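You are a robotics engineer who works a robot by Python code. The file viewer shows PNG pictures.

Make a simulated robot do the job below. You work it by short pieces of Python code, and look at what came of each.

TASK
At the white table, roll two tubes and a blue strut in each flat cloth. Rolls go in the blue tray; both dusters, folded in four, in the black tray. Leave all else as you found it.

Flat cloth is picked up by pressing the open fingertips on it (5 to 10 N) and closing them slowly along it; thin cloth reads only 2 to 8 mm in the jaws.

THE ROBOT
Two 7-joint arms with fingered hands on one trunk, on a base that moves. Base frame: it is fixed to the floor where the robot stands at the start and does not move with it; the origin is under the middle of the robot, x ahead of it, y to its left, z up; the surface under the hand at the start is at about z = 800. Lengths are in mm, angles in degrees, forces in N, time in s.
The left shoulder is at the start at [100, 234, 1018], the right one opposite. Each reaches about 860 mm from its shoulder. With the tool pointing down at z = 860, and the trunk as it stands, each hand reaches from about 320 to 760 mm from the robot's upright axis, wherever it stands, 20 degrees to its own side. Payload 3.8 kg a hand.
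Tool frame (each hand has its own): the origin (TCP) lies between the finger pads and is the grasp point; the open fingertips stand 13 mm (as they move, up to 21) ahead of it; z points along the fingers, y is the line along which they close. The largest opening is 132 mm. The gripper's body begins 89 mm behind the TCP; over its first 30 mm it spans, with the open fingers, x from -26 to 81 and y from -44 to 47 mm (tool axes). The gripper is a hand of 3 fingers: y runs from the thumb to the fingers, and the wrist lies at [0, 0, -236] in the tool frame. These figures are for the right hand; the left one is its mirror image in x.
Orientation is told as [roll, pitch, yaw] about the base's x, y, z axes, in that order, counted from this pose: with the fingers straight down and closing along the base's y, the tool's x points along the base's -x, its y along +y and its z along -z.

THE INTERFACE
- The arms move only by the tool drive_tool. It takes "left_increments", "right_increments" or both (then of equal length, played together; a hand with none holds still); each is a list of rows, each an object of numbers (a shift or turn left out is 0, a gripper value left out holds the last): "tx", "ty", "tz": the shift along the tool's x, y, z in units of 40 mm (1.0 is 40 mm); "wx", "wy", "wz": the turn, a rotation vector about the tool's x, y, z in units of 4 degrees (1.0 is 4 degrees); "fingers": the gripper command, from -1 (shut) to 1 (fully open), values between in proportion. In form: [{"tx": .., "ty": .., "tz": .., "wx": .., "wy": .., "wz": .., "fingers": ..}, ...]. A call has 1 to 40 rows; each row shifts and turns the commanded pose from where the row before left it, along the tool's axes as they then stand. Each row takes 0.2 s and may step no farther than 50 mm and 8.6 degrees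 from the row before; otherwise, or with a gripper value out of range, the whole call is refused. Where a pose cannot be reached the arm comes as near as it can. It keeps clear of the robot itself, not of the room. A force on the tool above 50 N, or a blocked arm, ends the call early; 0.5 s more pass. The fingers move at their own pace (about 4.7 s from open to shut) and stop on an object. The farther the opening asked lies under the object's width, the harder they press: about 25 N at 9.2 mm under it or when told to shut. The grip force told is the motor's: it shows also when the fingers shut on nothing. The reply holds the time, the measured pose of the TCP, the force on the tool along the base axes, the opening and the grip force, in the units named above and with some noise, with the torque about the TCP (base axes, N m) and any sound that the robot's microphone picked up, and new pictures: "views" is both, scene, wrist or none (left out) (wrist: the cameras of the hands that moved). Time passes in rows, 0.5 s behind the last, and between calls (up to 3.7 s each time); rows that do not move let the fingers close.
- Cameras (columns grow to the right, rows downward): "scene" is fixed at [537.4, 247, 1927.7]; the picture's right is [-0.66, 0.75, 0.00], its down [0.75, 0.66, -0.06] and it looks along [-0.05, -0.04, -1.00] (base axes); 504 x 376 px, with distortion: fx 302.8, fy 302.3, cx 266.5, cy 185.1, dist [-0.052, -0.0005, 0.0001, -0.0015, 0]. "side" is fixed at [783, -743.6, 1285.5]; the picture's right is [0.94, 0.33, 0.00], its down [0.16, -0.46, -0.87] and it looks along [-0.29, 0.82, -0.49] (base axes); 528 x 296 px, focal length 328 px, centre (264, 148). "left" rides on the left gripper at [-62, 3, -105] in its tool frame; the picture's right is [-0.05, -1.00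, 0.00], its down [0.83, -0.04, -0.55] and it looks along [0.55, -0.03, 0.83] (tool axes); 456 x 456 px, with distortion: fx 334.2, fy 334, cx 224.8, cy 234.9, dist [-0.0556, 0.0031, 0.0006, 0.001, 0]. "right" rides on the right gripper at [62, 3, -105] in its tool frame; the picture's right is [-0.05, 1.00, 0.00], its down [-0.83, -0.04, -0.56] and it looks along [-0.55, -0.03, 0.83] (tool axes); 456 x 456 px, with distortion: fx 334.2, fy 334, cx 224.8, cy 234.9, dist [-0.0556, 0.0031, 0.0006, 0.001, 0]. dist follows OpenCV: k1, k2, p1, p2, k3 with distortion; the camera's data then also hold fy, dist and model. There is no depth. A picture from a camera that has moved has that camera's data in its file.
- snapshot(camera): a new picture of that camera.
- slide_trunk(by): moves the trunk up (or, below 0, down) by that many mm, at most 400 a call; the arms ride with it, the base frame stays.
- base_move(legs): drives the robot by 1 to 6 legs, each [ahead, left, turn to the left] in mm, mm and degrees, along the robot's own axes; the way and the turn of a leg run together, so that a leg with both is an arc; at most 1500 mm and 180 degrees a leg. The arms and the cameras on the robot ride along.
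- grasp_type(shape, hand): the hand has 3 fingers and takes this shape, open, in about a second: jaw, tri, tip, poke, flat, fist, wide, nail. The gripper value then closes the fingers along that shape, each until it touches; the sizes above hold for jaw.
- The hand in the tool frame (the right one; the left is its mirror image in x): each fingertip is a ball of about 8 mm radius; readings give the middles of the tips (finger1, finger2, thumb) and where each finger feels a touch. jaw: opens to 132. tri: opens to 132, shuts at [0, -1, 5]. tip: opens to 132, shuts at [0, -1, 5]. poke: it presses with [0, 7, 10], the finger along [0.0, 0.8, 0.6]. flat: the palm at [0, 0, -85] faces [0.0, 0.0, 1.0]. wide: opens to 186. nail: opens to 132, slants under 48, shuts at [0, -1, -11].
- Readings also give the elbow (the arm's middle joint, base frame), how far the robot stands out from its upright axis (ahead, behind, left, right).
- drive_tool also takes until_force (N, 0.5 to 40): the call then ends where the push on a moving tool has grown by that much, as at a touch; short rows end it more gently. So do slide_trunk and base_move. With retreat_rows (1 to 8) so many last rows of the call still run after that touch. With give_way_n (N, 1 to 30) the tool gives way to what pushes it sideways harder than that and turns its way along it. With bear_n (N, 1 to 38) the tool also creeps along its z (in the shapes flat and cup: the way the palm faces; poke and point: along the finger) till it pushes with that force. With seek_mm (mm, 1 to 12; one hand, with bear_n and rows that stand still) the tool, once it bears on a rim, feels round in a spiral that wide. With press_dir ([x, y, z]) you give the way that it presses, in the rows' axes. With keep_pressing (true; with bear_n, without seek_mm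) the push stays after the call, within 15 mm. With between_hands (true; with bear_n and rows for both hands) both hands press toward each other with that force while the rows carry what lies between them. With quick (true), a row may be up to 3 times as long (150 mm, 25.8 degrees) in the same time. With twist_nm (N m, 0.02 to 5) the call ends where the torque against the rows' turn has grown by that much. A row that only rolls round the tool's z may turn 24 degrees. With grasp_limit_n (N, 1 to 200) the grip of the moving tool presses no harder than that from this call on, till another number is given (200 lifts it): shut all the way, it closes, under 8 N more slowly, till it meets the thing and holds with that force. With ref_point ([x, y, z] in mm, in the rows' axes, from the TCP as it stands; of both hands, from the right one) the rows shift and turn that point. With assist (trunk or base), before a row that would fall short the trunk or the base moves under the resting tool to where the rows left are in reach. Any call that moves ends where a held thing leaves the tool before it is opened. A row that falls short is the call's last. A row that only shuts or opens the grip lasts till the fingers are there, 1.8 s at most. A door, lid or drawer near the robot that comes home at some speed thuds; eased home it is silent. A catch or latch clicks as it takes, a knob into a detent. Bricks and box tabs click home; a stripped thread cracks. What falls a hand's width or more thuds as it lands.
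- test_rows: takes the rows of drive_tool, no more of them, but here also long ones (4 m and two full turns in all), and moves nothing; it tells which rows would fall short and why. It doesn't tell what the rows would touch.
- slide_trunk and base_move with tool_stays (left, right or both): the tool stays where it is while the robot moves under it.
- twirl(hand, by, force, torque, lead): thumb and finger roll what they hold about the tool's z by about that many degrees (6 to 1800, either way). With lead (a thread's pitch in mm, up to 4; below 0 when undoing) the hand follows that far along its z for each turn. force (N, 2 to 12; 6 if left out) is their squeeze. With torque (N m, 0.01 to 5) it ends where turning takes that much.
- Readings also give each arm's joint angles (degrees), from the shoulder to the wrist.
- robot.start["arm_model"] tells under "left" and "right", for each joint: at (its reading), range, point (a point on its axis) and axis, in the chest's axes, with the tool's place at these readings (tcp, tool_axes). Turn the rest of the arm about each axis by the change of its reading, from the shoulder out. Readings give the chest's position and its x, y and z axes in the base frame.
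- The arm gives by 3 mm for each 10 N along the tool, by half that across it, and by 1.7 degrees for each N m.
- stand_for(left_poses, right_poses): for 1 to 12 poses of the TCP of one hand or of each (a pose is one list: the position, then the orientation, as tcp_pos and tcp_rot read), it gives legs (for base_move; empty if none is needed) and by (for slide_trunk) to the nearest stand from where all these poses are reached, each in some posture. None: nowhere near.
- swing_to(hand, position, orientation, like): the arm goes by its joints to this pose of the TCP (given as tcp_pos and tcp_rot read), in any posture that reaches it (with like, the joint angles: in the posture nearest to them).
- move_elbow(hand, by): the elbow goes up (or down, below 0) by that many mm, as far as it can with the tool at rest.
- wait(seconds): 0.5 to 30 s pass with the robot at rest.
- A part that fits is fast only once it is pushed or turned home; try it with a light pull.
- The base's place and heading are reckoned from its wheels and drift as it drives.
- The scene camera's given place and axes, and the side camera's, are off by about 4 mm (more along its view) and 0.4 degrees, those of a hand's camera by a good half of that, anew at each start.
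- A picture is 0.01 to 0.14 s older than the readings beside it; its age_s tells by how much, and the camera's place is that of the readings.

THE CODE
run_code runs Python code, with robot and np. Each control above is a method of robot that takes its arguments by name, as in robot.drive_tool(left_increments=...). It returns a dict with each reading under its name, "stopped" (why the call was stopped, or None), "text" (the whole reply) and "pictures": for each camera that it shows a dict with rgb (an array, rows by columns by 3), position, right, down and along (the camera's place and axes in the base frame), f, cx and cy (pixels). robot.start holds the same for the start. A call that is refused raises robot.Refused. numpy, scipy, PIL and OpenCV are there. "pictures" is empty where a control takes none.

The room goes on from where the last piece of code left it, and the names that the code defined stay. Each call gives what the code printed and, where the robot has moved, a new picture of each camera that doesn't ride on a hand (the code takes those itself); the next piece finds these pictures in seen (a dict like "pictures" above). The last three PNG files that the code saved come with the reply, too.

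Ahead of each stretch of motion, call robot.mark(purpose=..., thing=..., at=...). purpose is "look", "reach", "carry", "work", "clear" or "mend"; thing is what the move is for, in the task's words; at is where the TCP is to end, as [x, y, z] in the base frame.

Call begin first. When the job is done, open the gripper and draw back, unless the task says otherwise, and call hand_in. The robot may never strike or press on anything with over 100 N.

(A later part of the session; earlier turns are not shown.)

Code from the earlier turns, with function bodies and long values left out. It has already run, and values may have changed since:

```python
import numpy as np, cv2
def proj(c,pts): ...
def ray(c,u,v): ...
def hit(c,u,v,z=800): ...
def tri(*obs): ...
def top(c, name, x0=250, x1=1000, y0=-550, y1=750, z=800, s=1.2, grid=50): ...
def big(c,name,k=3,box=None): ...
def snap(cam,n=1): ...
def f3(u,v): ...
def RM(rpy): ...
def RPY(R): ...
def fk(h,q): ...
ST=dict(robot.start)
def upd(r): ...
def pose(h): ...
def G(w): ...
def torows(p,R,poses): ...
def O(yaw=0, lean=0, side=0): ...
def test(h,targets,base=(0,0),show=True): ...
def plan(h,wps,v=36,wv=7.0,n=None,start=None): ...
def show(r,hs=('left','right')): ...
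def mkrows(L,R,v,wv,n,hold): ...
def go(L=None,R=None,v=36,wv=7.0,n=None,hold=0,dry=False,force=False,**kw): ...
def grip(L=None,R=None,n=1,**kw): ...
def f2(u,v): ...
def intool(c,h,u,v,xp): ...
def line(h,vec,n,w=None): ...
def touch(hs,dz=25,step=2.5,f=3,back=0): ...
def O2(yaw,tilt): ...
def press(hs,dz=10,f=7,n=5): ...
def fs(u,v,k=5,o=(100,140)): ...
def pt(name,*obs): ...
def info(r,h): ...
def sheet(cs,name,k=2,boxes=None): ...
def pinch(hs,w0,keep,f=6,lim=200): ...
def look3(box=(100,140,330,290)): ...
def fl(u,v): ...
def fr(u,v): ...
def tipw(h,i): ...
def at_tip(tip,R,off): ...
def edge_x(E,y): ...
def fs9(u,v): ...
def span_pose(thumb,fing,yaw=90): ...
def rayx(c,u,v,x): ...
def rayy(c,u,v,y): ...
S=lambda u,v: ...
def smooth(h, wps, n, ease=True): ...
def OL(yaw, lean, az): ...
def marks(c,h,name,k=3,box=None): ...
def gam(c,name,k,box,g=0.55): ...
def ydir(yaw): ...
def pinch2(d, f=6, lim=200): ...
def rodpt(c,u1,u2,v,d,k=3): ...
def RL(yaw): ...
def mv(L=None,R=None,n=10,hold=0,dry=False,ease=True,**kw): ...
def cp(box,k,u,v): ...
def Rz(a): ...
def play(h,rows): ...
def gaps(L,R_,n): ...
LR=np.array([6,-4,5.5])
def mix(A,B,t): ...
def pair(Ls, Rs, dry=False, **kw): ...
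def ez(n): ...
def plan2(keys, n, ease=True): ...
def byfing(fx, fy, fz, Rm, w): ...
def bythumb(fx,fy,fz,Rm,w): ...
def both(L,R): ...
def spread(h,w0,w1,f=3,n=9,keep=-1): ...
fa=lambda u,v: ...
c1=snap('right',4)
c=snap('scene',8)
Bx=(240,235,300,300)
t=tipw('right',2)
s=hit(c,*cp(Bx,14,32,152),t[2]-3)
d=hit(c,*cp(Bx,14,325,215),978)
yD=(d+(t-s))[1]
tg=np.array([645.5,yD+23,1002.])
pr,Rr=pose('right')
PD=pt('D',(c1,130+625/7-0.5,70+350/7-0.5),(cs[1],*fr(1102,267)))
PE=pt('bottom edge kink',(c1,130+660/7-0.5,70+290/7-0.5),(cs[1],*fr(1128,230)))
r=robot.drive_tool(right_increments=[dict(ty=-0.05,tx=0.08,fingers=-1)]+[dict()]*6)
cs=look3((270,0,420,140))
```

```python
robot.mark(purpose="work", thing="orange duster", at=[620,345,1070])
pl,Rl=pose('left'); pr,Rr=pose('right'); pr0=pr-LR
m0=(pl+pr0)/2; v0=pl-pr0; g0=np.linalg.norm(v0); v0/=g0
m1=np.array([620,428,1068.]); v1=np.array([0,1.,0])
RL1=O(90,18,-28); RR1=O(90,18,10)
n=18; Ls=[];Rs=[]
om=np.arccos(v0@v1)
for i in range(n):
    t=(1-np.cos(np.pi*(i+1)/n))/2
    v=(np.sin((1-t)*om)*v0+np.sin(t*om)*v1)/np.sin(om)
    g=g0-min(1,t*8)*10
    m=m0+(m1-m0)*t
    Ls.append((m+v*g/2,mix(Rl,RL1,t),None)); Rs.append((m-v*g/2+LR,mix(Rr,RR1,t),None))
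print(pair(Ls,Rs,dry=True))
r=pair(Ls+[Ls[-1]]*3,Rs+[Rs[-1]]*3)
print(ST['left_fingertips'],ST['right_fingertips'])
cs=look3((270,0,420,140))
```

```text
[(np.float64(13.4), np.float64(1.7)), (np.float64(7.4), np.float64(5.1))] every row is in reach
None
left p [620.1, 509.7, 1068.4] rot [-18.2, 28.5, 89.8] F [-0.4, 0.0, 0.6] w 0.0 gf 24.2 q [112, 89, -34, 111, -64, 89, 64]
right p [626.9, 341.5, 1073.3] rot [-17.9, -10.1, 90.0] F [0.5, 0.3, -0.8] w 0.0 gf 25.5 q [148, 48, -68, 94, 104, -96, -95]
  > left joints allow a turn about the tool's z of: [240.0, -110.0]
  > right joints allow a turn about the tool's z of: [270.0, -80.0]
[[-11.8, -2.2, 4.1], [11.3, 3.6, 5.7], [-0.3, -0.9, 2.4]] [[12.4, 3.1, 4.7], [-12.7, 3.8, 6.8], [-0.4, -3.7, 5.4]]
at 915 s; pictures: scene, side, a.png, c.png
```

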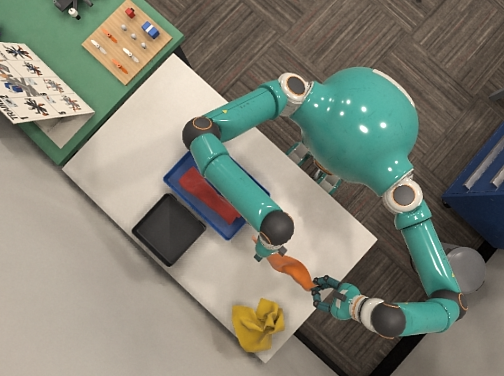

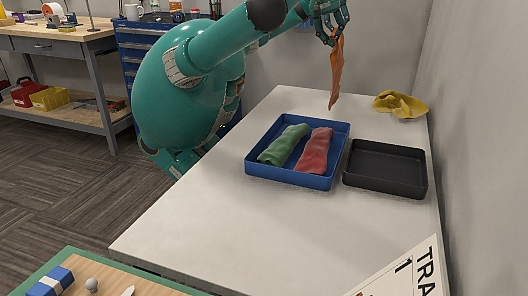

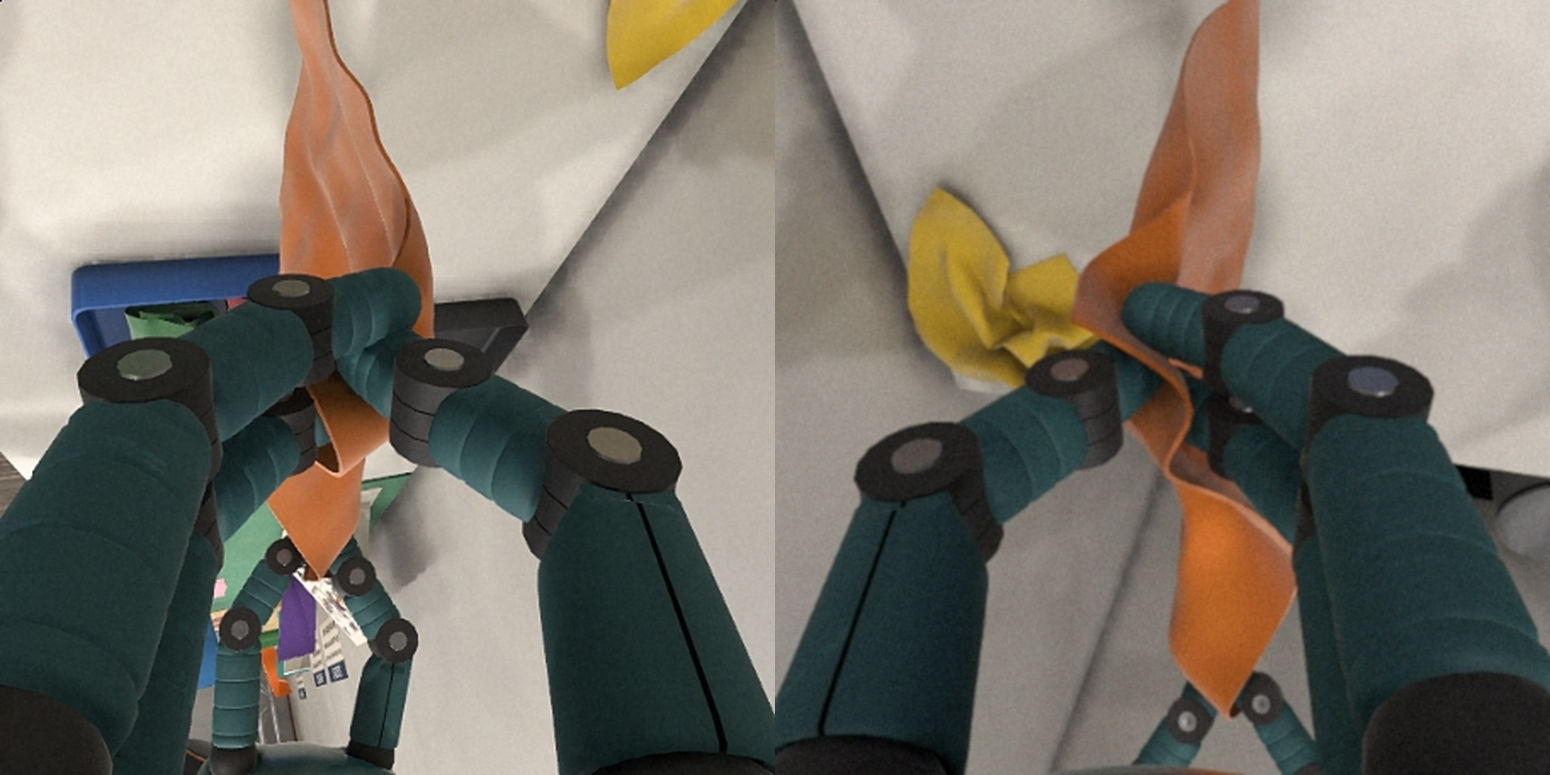

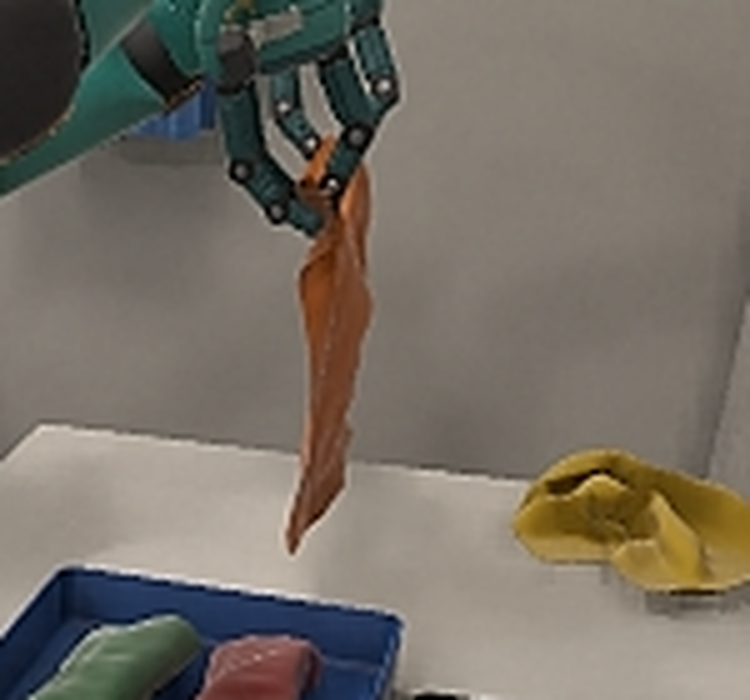

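```python
sd=snap('side',6); box=(270,0,420,140)
gam(sd,'a.png',10,(310,10,365,120),0.7)
for uv,ys in [((292,553),(300,320,340)),((345,488),(500,520,540))]:
    print([np.round(rayy(sd,*cp(box,5,*uv),y)) for y in ys])
c=snap('scene',6); top(c,'b.png',540,720,280,580,840,4,50)
pl,Rl=pose('left'); pr,Rr=pose('right')
```

```text
[array([644., 300., 854.]), array([642., 320., 846.]), array([639., 340., 838.])]
[array([653., 500., 831.]), array([651., 520., 824.]), array([649., 540., 816.])]
at 915 s; pictures: a.png, b.png
```

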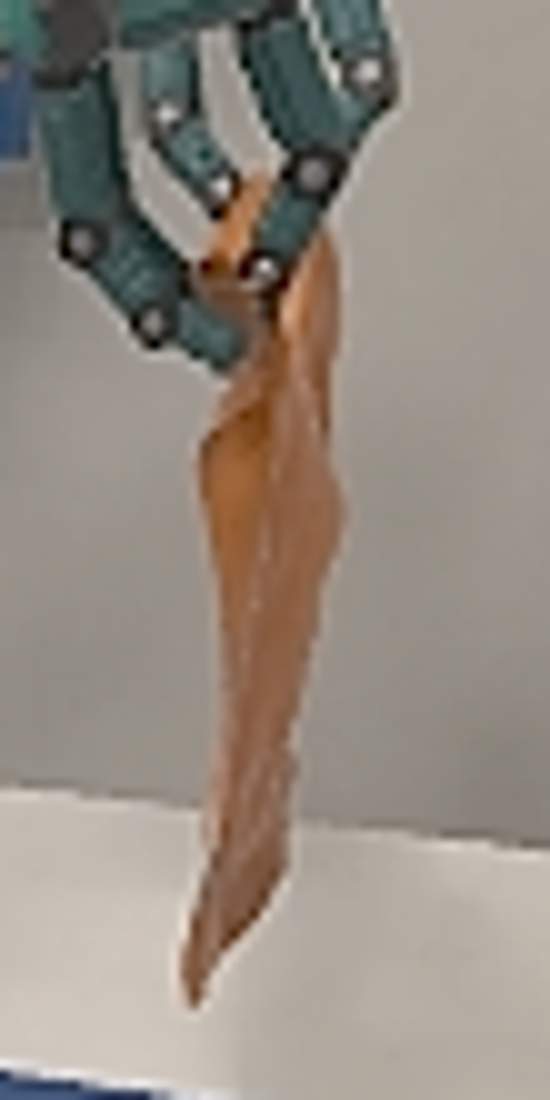

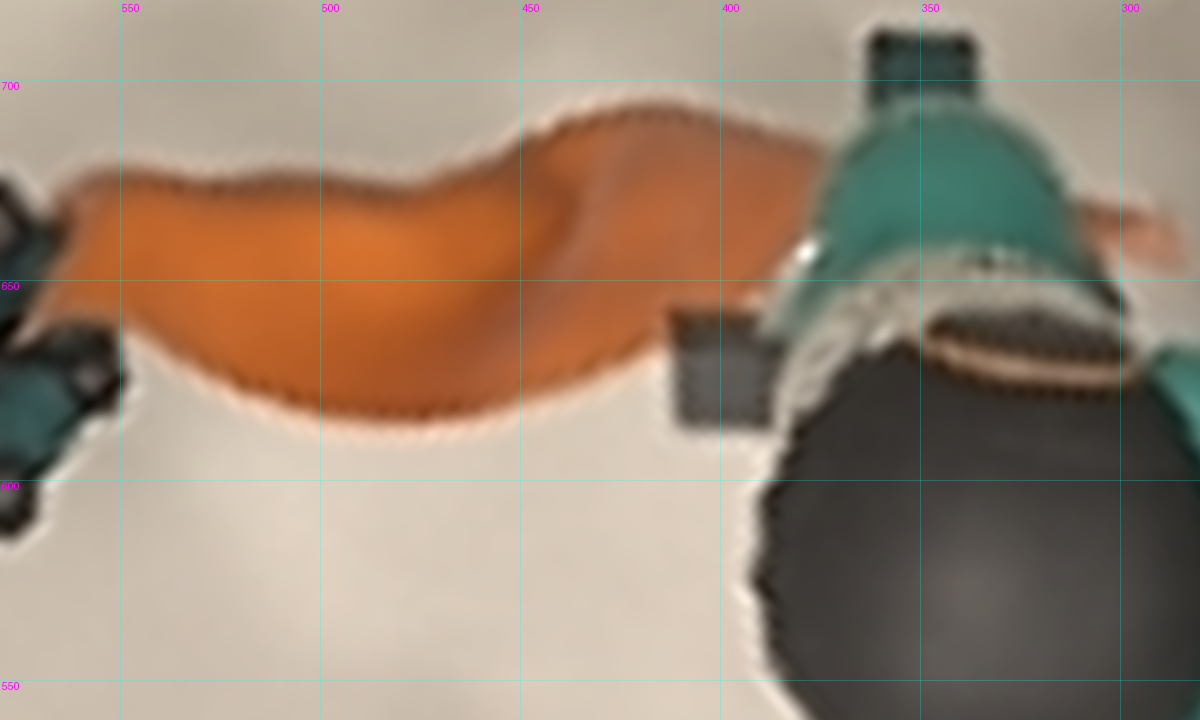

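```python
robot.mark(purpose="work", thing="orange duster", at=[735,520,908])
Lp=[(580,518,1060),(600,519,1028),(655,519,985),(720,519,925),(733,519,908)]
Rp=[(580,344,1044),(600,344,1012),(655,344,969),(720,344,909),(733,344,892)]
ln=[16,12,8,6,6]; sl=[-24,-22,-20,-18,-18]
L=[(np.array(p,float),O(90,a,s)) for p,a,s in zip(Lp,ln,sl)]
R=[(np.array(p,float)+LR,O(90,a,4)) for p,a in zip(Rp,ln)]
print(both(L,R))
r=mv(L=L[:1],R=R[:1],n=6,hold=1)
r=mv(L=L[1:],R=R[1:],n=17,hold=1)
print(ST['left_fingertips'],ST['right_fingertips'])
cs=look3((280,20,440,140))
c=snap('scene',4)
top(c,'b.png',560,800,270,600,800,3.5,50)
```

```text
['every row is in reach', 'left fingertips at the last pose, as now bent (base frame): [[735.0, 531.0, 901.0], [730.0, 507.0, 906.0], [734.0, 520.0, 906.0]]']
left p [580.0, 518.5, 1060.1] rot [-15.9, 23.6, 90.3] F [0.1, 0.0, 1.0] w 0.0 gf 25.1 q [113, 92, -33, 117, -61, 93, 68]
right p [585.4, 340.5, 1049.3] rot [-15.7, -3.8, 89.7] F [0.2, 0.2, -0.5] w 0.0 gf 24.9 q [150, 46, -70, 100, 108, -99, -89]
  > left joints allow a turn about the tool's z of: [250.0, -110.0]
  > right joints allow a turn about the tool's z of: [270.0, -80.0]
left p [733.4, 518.7, 908.1] rot [-6.3, 18.0, 89.9] F [0.0, -0.3, 0.8] w 0.0 gf 25.5 q [106, 71, -49, 89, -79, 92, 46]
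right p [739.9, 340.3, 898.2] rot [-6.6, -3.9, 90.0] F [0.4, -0.3, -0.5] w 0.0 gf 24.4 q [133, 37, -78, 71, 98, -89, -116]
  > left joints allow a turn about the tool's z of: [210.0, -130.0]
  > right joints allow a turn about the tool's z of: [290.0, -50.0]
[[-11.8, -2.2, 4.1], [11.3, 3.6, 5.7], [-0.3, -0.9, 2.4]] [[11.3, 2.2, 5.2], [-12.7, 3.8, 6.8], [-0.4, -3.7, 5.4]]
at 922 s; pictures: scene, side, a.png, c.png, b.png
```

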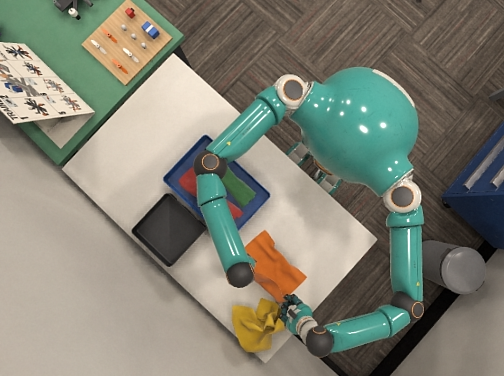

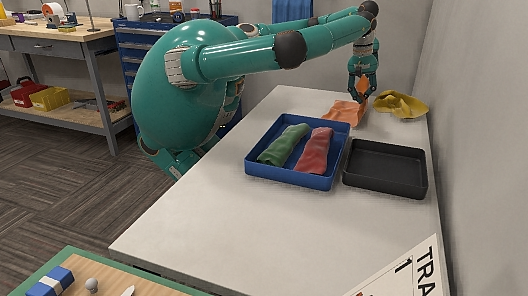

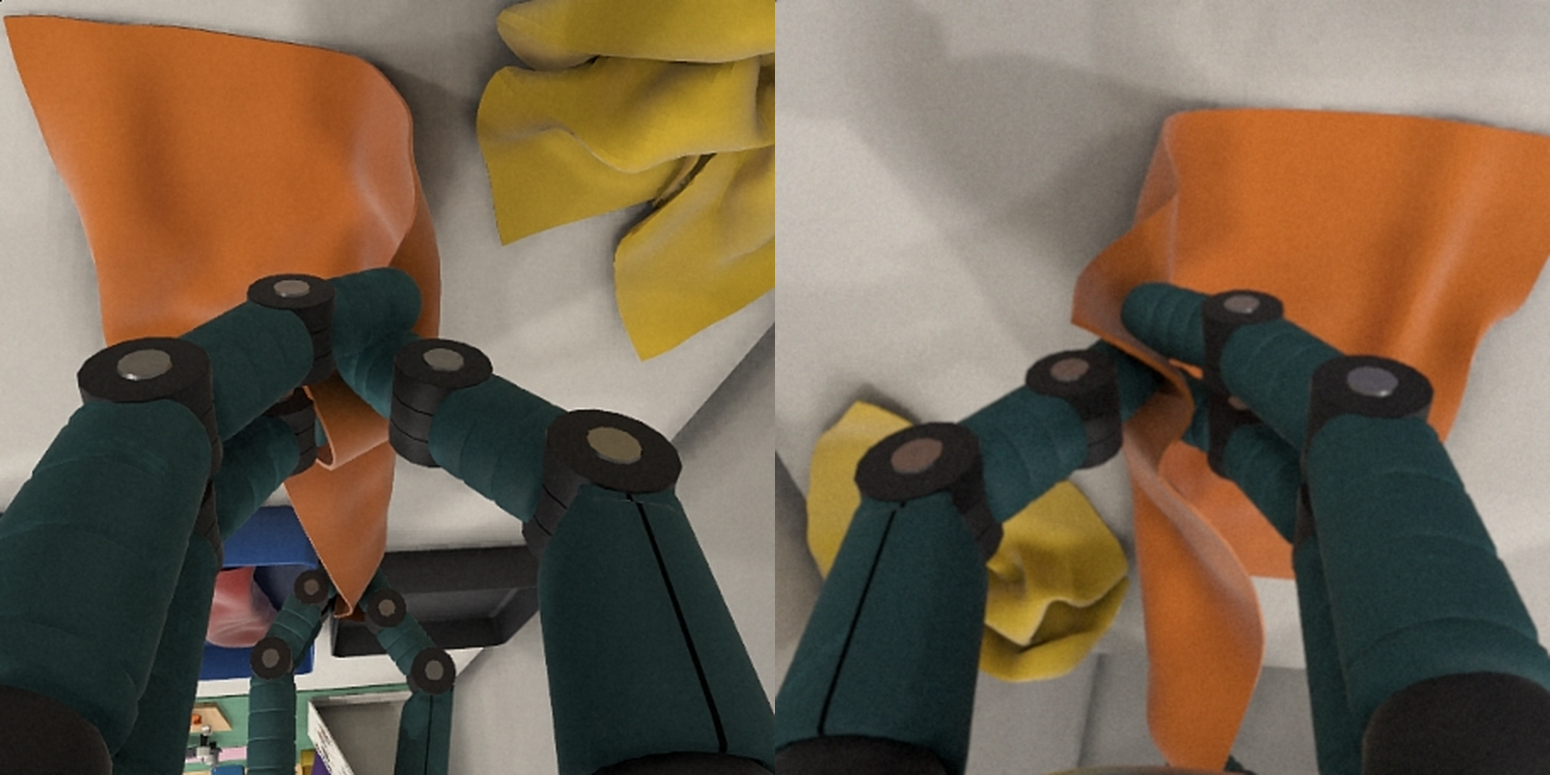

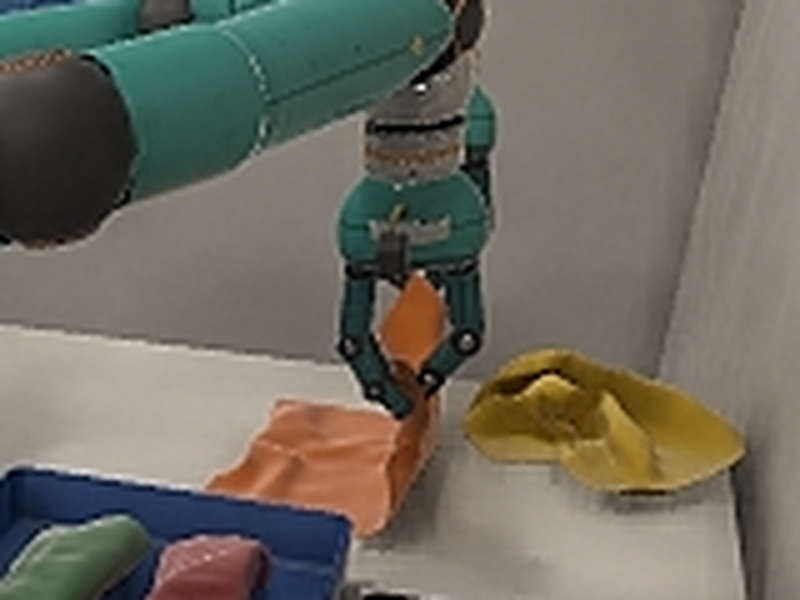

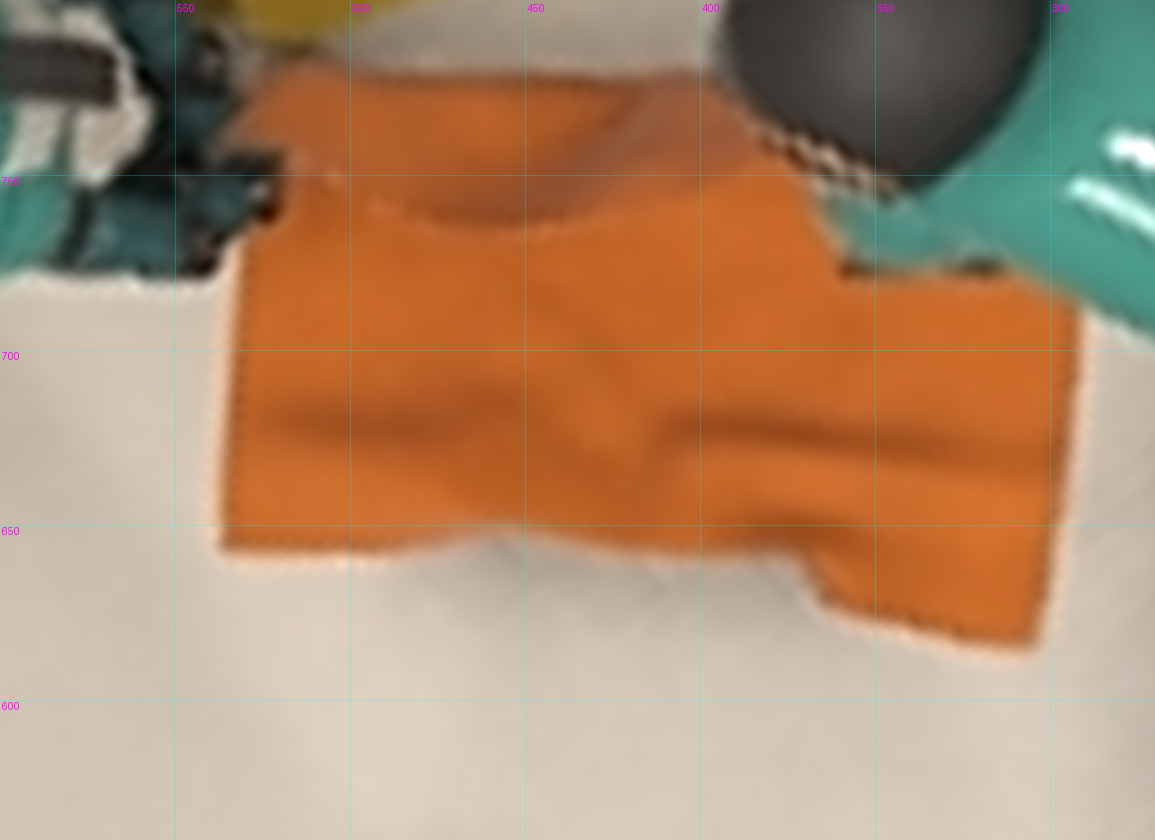

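```python
print(hit(cs[0],*fl(4,17),799))
robot.mark(purpose="work", thing="orange duster", at=[640,535,824])
Lp=[(705,524,900),(668,530,868),(646,534,840),(640,535,826)]
Rp=[(700,346,884),(660,348,858),(637,349,836),(631,349,825)]
ln=[14,26,36,40]
L=[(np.array(p,float),O(88,a,s)) for p,a,s in zip(Lp,ln,[-17,-15,-13,-12])]
R=[(np.array(p,float)+LR,O(87,a,2)) for p,a in zip(Rp,ln)]
print(both(L,R))
r=mv(L=L,R=R,n=14,hold=1)
print(ST['left_fingertips'],ST['right_fingertips'])
cs=look3((280,20,440,140))
c=snap('scene',4)
top(c,'b.png',560,800,270,600,800,3.5,50)
```

```text
[632.7089972  548.98344137 799.        ]
['every row is in reach', 'left fingertips at the last pose, as now bent (base frame): [[644.0, 546.0, 822.0], [641.0, 522.0, 822.0], [641.0, 535.0, 826.0]]']
left p [639.1, 534.5, 826.1] rot [-39.9, 10.5, 88.5] F [0.1, -0.1, 0.5] w 0.0 gf 25.2 q [80, 93, -48, 143, -127, 66, 85]
right p [636.2, 344.7, 831.2] rot [-39.4, -3.9, 87.9] F [0.5, 0.1, -0.3] w 0.0 gf 25.0 q [134, 38, -92, 122, 60, -87, -59]
  > left joints allow a turn about the tool's z of: [260.0, -130.0]
  > right joints allow a turn about the tool's z of: [250.0, -130.0]
[[-11.8, -2.2, 4.1], [11.3, 3.6, 5.7], [-0.4, -0.3, 2.0]] [[12.0, 2.6, 4.7], [-12.7, 3.8, 6.8], [-0.4, -4.2, 3.7]]
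at 925 s; pictures: scene, side, a.png, c.png, b.png
```

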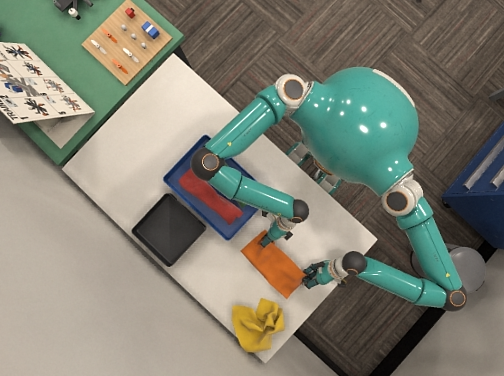

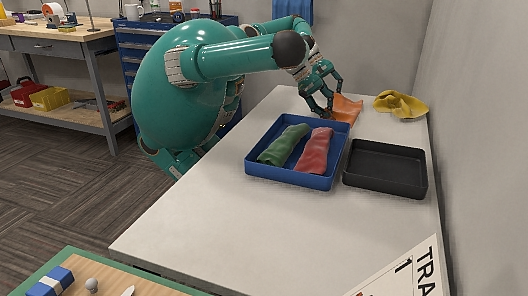

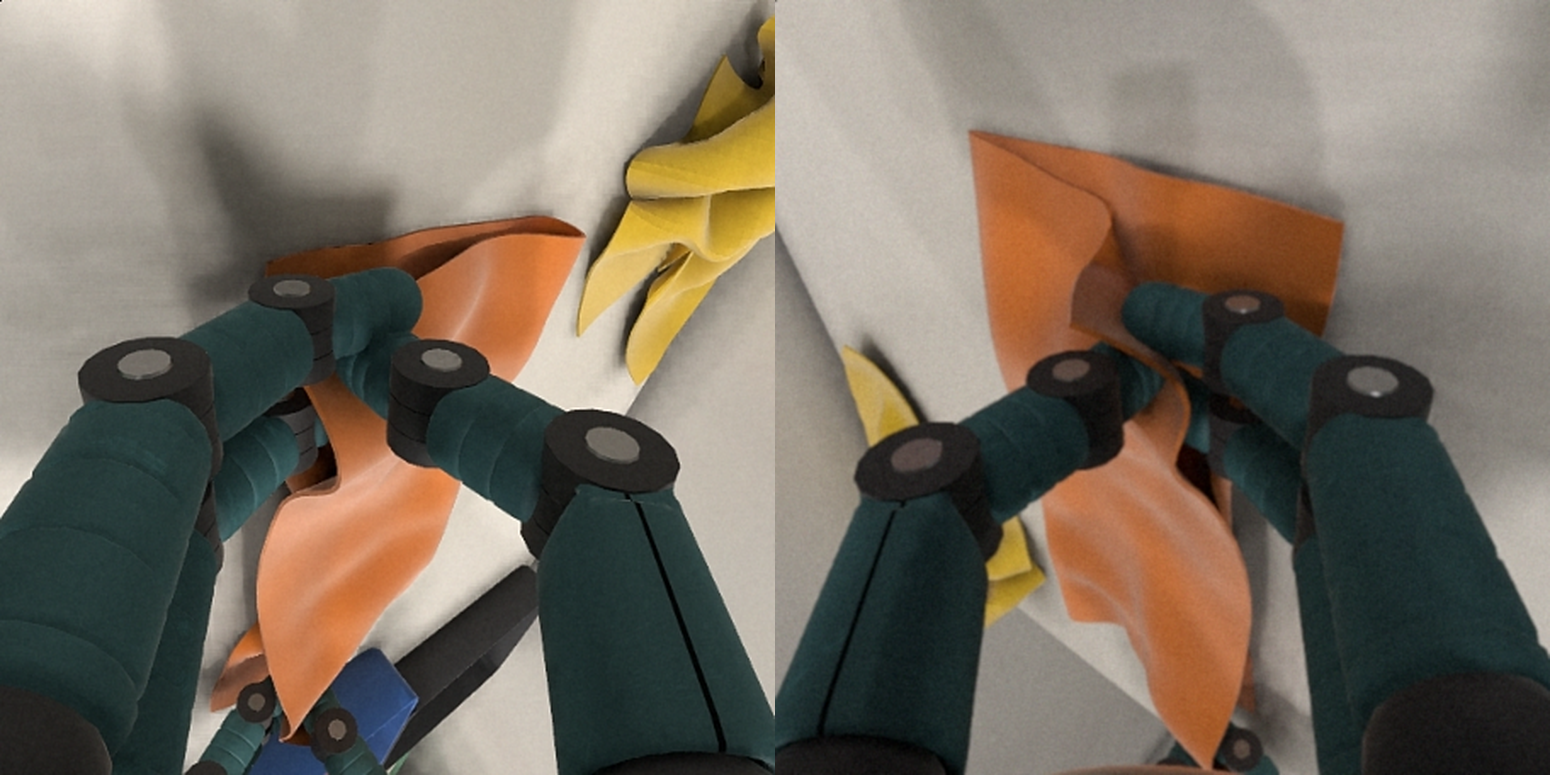

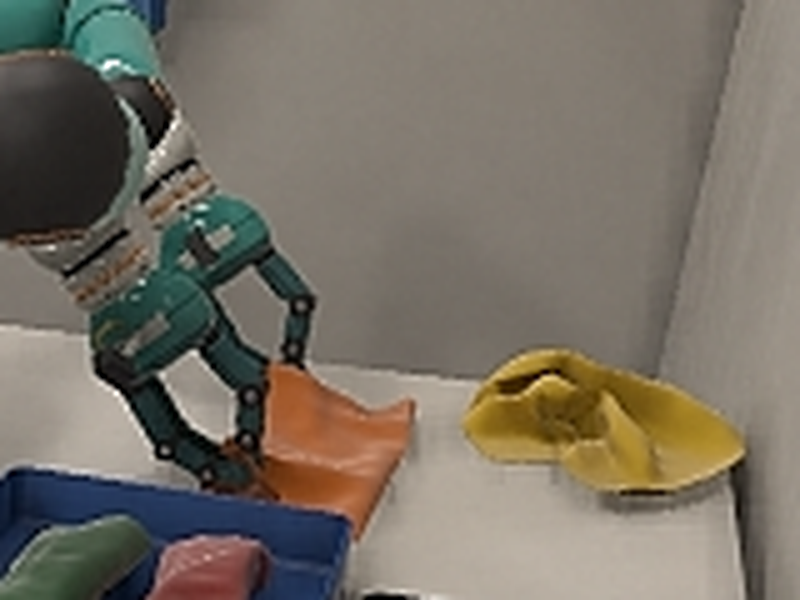

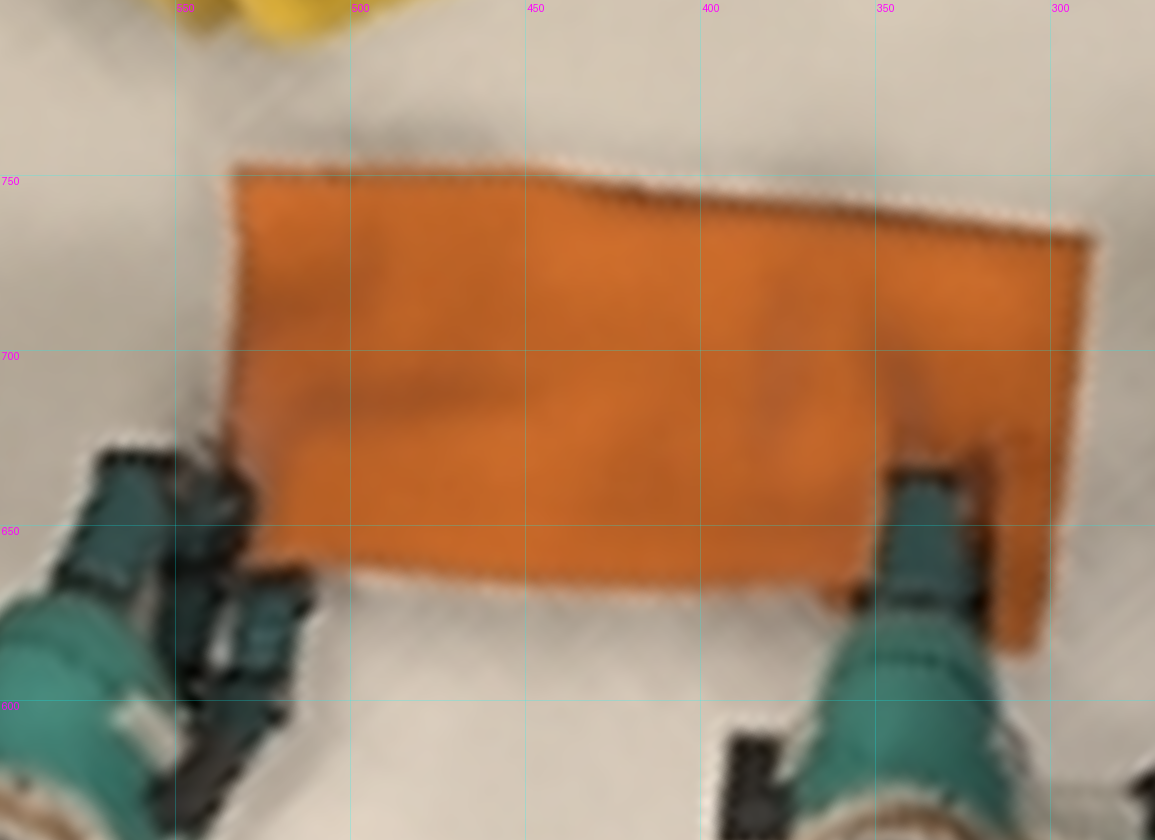

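```python
robot.mark(purpose="clear", thing="orange duster", at=[595,545,850])
pl,Rl=pose('left'); pr,Rr=pose('right')
L=[(pl-Rl[:,1]*8+np.array([2,1,-1]),Rl,18)]; R=[(pr-Rr[:,1]*8+np.array([-2,-2,-1]),Rr,18)]
r=mv(L=L,R=R,n=4,hold=1)
pl,Rl=pose('left'); pr,Rr=pose('right')
L=[(pl+np.array([-16,4,2]),O(88,34,-12),22),(pl+np.array([-36,10,20]),O(88,24,-12),26)]
R=[(pr+np.array([-20,-5,1]),Rr,22),(pr+np.array([-44,-8,18]),O(87,32,2),26)]
r=mv(L=L,R=R,n=9,hold=1)
cs=look3((280,20,440,140))
c=snap('scene',4)
top(c,'b.png',560,800,270,600,800,3.5,50)
```

```text
left p [647.5, 536.2, 830.2] rot [-40.2, 10.9, 88.4] F [-0.4, 0.2, 0.4] w 17.2 gf 0.0 q [80, 93, -48, 142, -126, 65, 84]
right p [640.7, 342.7, 834.8] rot [-39.3, -3.9, 87.9] F [0.6, 0.1, -0.3] w 17.0 gf 0.1 q [134, 39, -92, 122, 60, -87, -60]
  > left joints allow a turn about the tool's z of: [260.0, -130.0]
  > right joints allow a turn about the tool's z of: [250.0, -130.0]
left p [611.3, 546.8, 850.3] rot [-24.3, 10.9, 87.9] F [-0.4, -0.1, 0.3] w 24.6 gf 0.1 q [87, 97, -44, 137, -96, 69, 68]
right p [596.2, 334.0, 852.9] rot [-32.0, -3.7, 87.4] F [0.9, 0.1, -0.2] w 24.1 gf 0.1 q [135, 42, -86, 126, 71, -88, -60]
  > left joints allow a turn about the tool's z of: [240.0, -100.0]
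  > right joints allow a turn about the tool's z of: [240.0, -120.0]
at 928 s; pictures: scene, side, a.png, c.png, b.png
```

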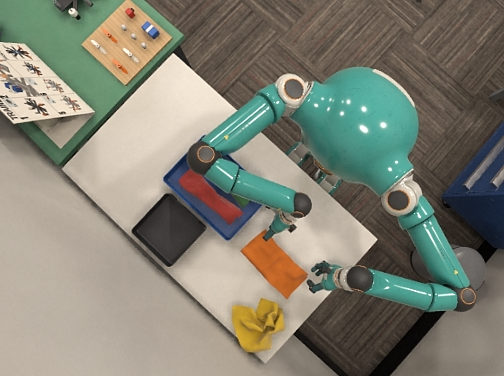

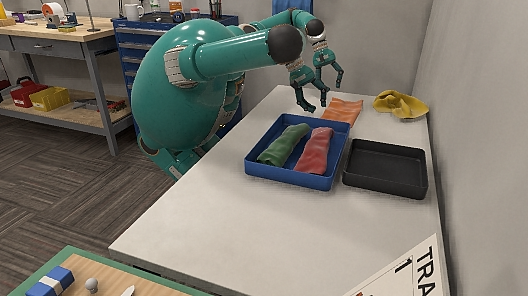

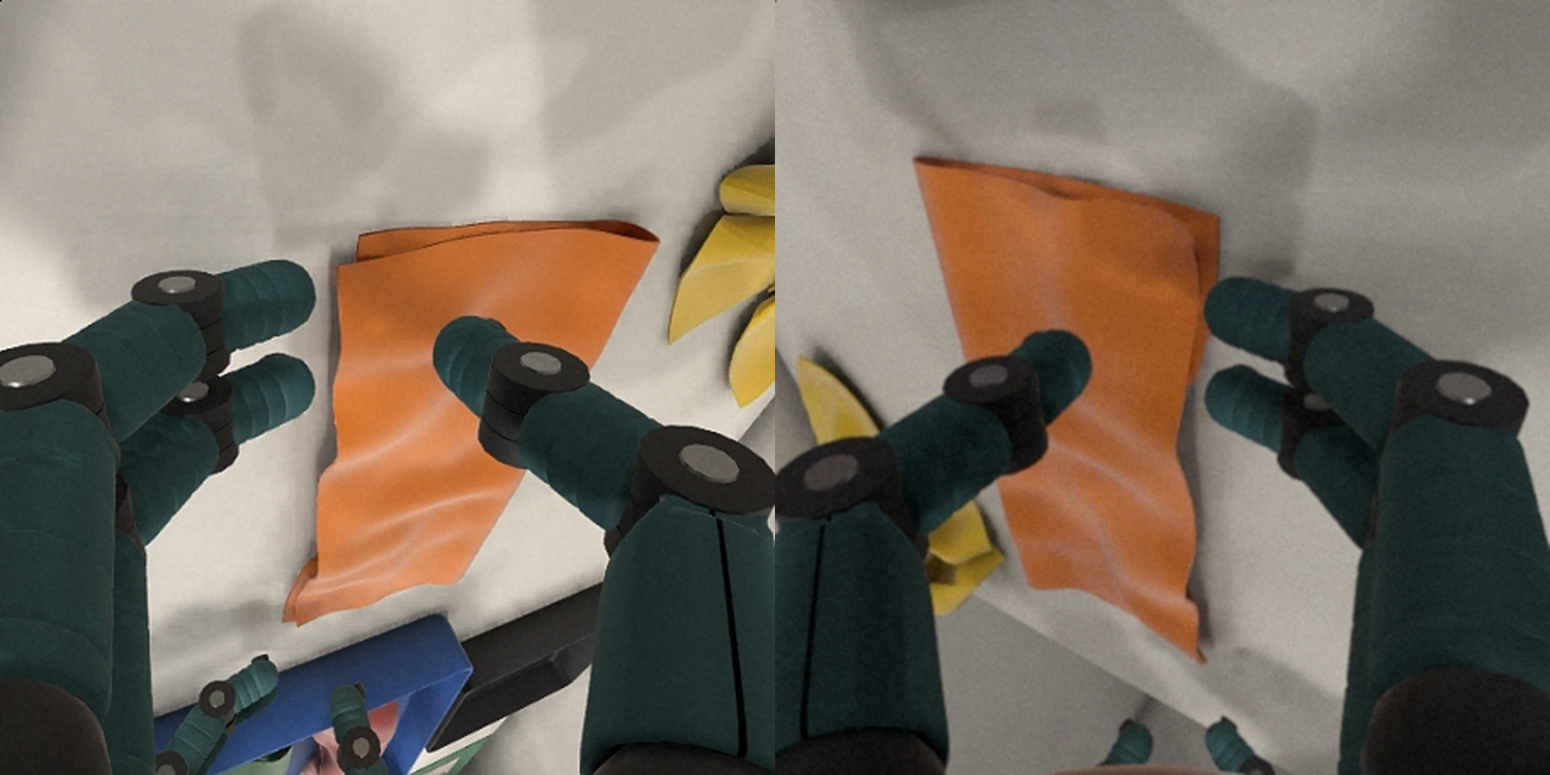

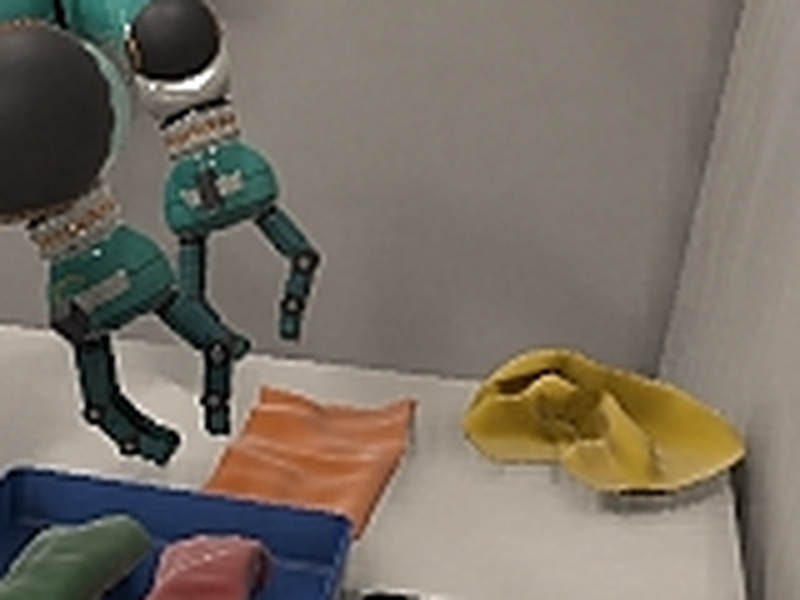

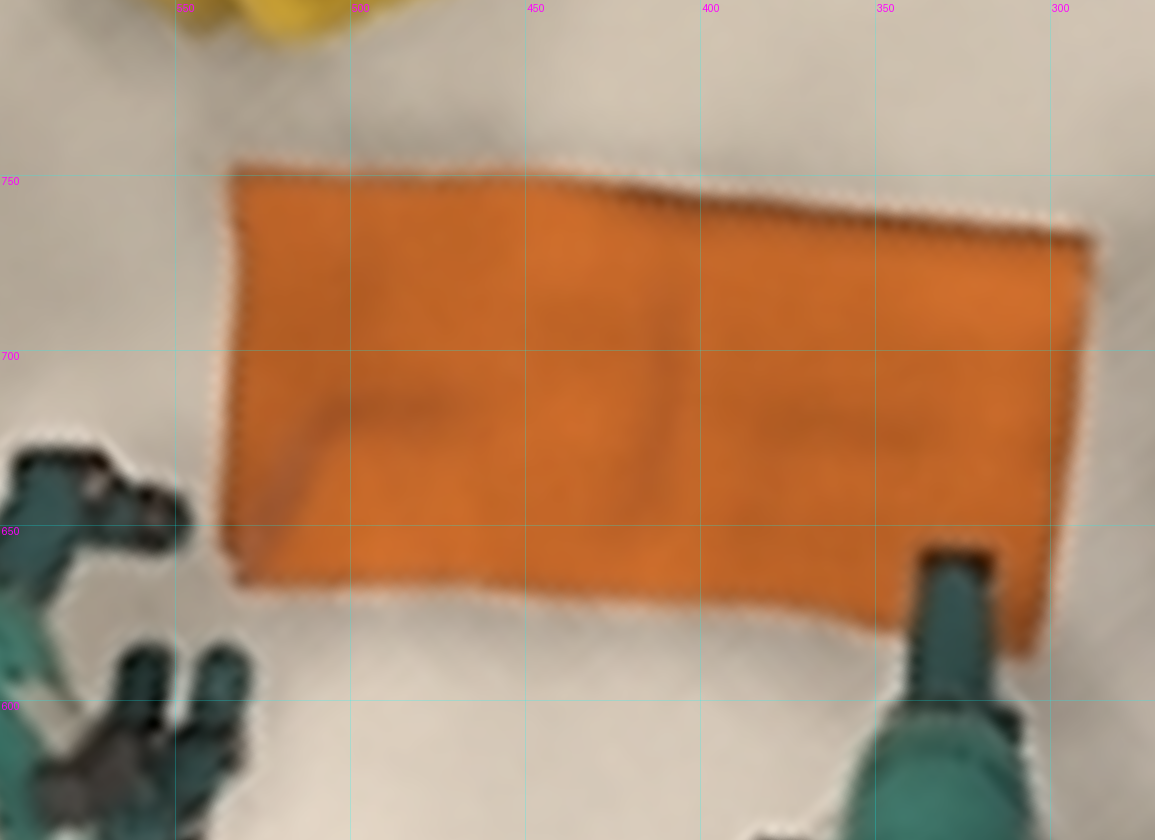

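```python
robot.mark(purpose="reach", thing="orange duster", at=[670,425,819])
L=[(np.array([620,600,890.]),O(88,12,-10),30),(np.array([640,650,915.]),O(88,3,-10),30)]
R=[(np.array([630,370,878.]),O(50,14,0),32),(np.array([668,424,868.]),O(-4,0,1.5),33)]
print(both(L,R))
r=mv(L=L,R=R,n=14)
cs=look3((280,20,440,140))
top(cs[1],'b.png',580,780,280,570,806,4,10)
```

```text
['every row is in reach', 'left fingertips at the last pose, as now bent (base frame): [[619.0, 662.0, 907.0], [619.0, 638.0, 910.0], [662.0, 649.0, 912.0]]']
left p [639.5, 649.7, 914.5] rot [-3.4, 10.2, 87.9] F [-0.1, -0.4, 0.7] w 28.1 gf 0.0 q [97, 94, -45, 103, -71, 96, 35]
right p [668.7, 424.8, 868.3] rot [1.4, 0.2, -4.1] F [-0.3, -0.4, -0.8] w 30.4 gf 0.0 q [133, 24, -78, 68, 101, -92, -12]
  > left joints allow a turn about the tool's z of: [210.0, -130.0]
  > right joints allow a turn about the tool's z of: [190.0, -160.0]
at 932 s; pictures: scene, side, a.png, c.png, b.png
```

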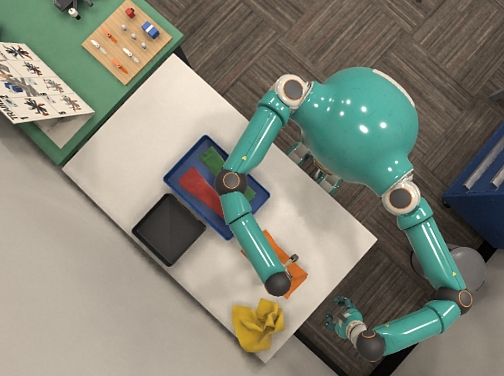

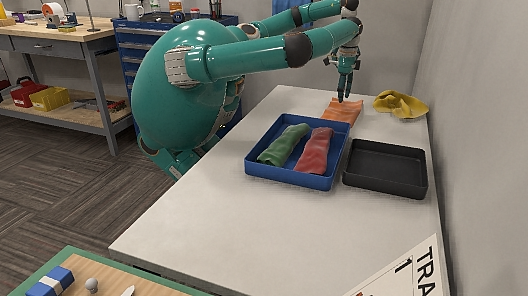

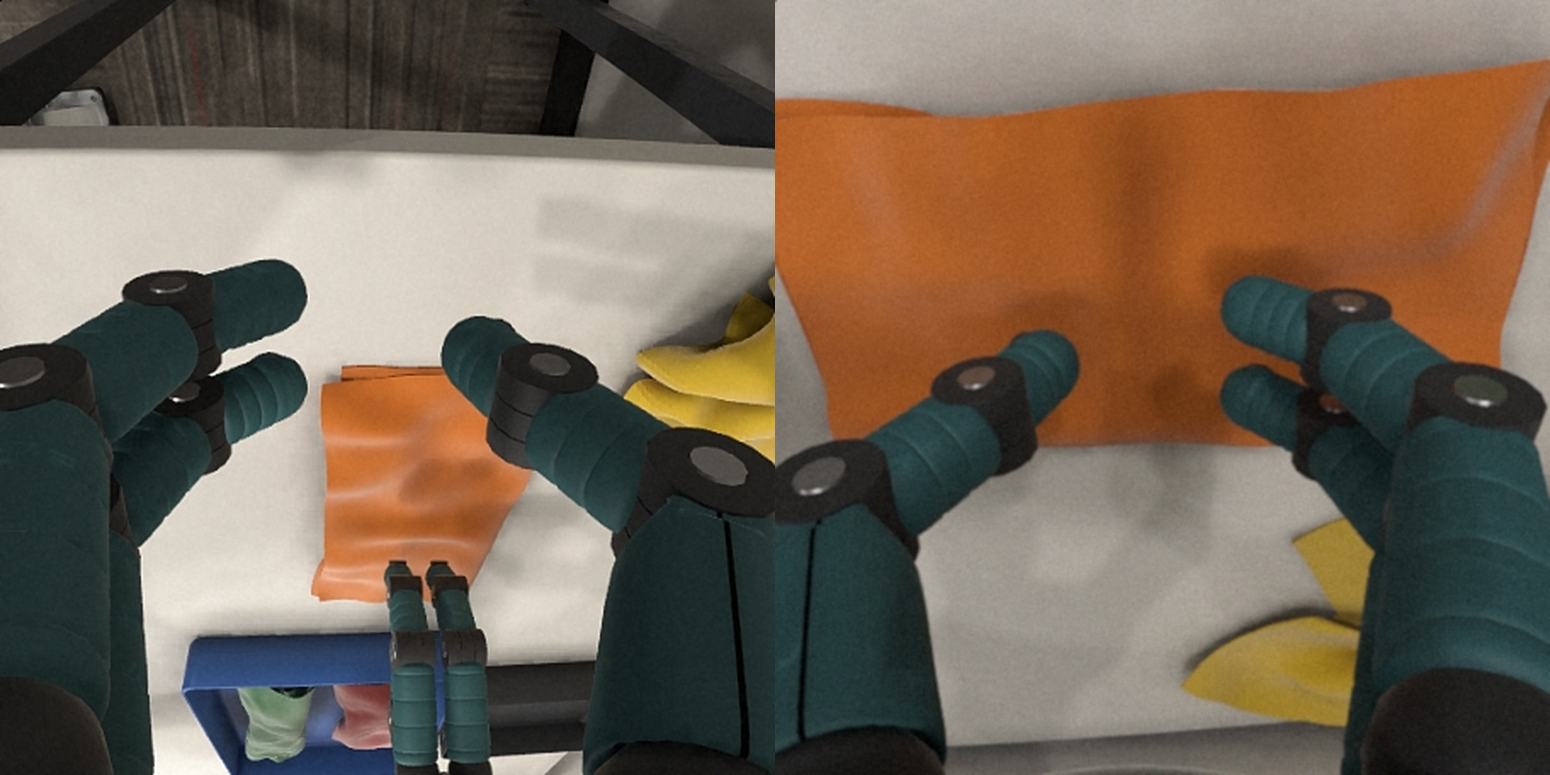

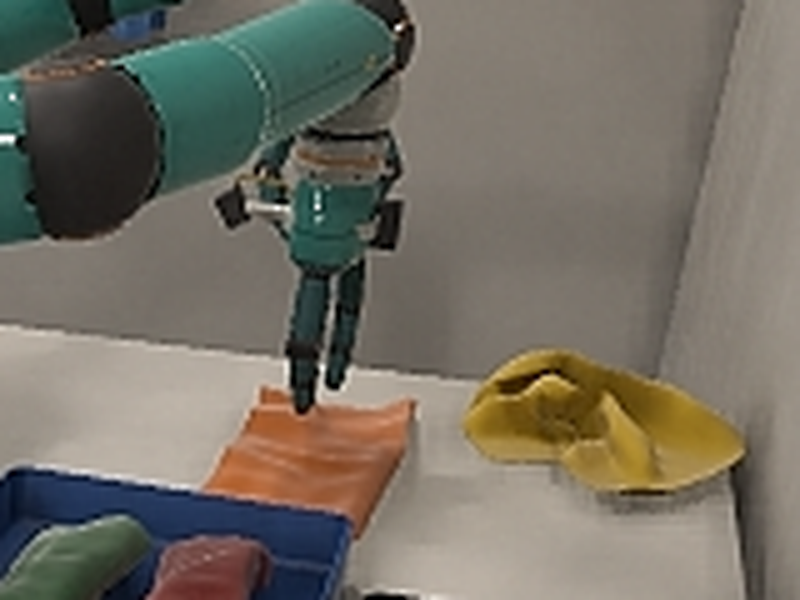

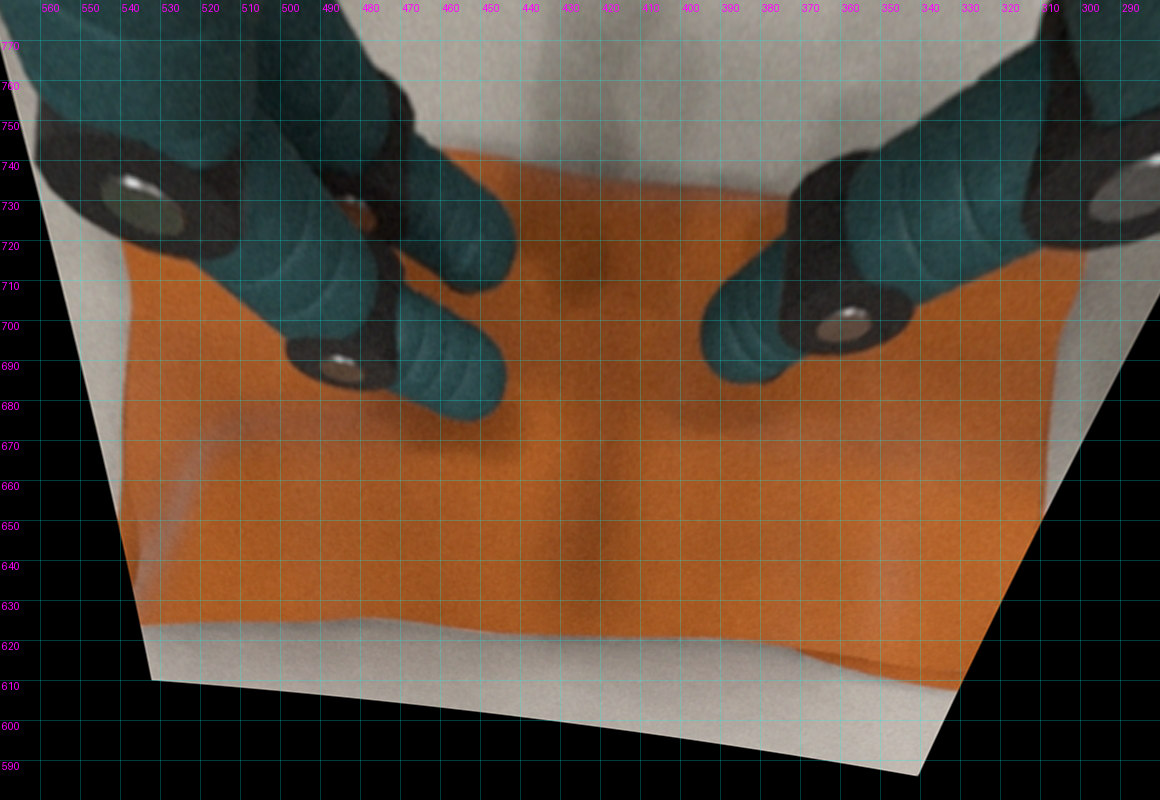

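```python
Rm=O(-4,0,1.5)
r=mv(R=[(np.array([673,423.5,824.]),Rm,34.5)],n=7)
r=press(['right'],dz=7,f=6,n=4)
print([tipw('right',i) for i in range(3)])
r=pinch(['right'],34,0)
cs=look3((280,20,440,140))
```

```text
right p [672.7, 422.9, 823.7] rot [1.4, 0.2, -4.0] F [0.0, -0.2, -0.6] w 31.3 gf 0.0 q [129, 23, -80, 69, 99, -87, -12]
  > right joints allow a turn about the tool's z of: [190.0, -160.0]
right p [673.0, 423.4, 818.4] rot [1.4, 0.0, -4.0] F [0.2, -0.8, 5.1] w 34.9 gf 0.1 q [128, 23, -80, 69, 98, -87, -12]
  > right joints allow a turn about the tool's z of: [190.0, -160.0]
None
[array([662.78165547, 449.29790948, 813.71238656]), array([686.78042597, 447.00866963, 814.09760785]), array([670.70307484, 397.72023343, 813.06860958])]
right p [672.8, 423.7, 816.6] rot [1.6, -0.1, -4.0] F [-0.4, -0.7, 5.7] w 6.9 gf 24.8 q [128, 23, -80, 69, 98, -87, -12]
  > right joints allow a turn about the tool's z of: [210.0, -160.0]
   tips [[13.1, 3.9, 2.7], [-11.6, 3.7, 3.3], [-0.4, -11.6, 2.2]] touch None t 939.4
at 939 s; pictures: scene, side, a.png, c.png
```

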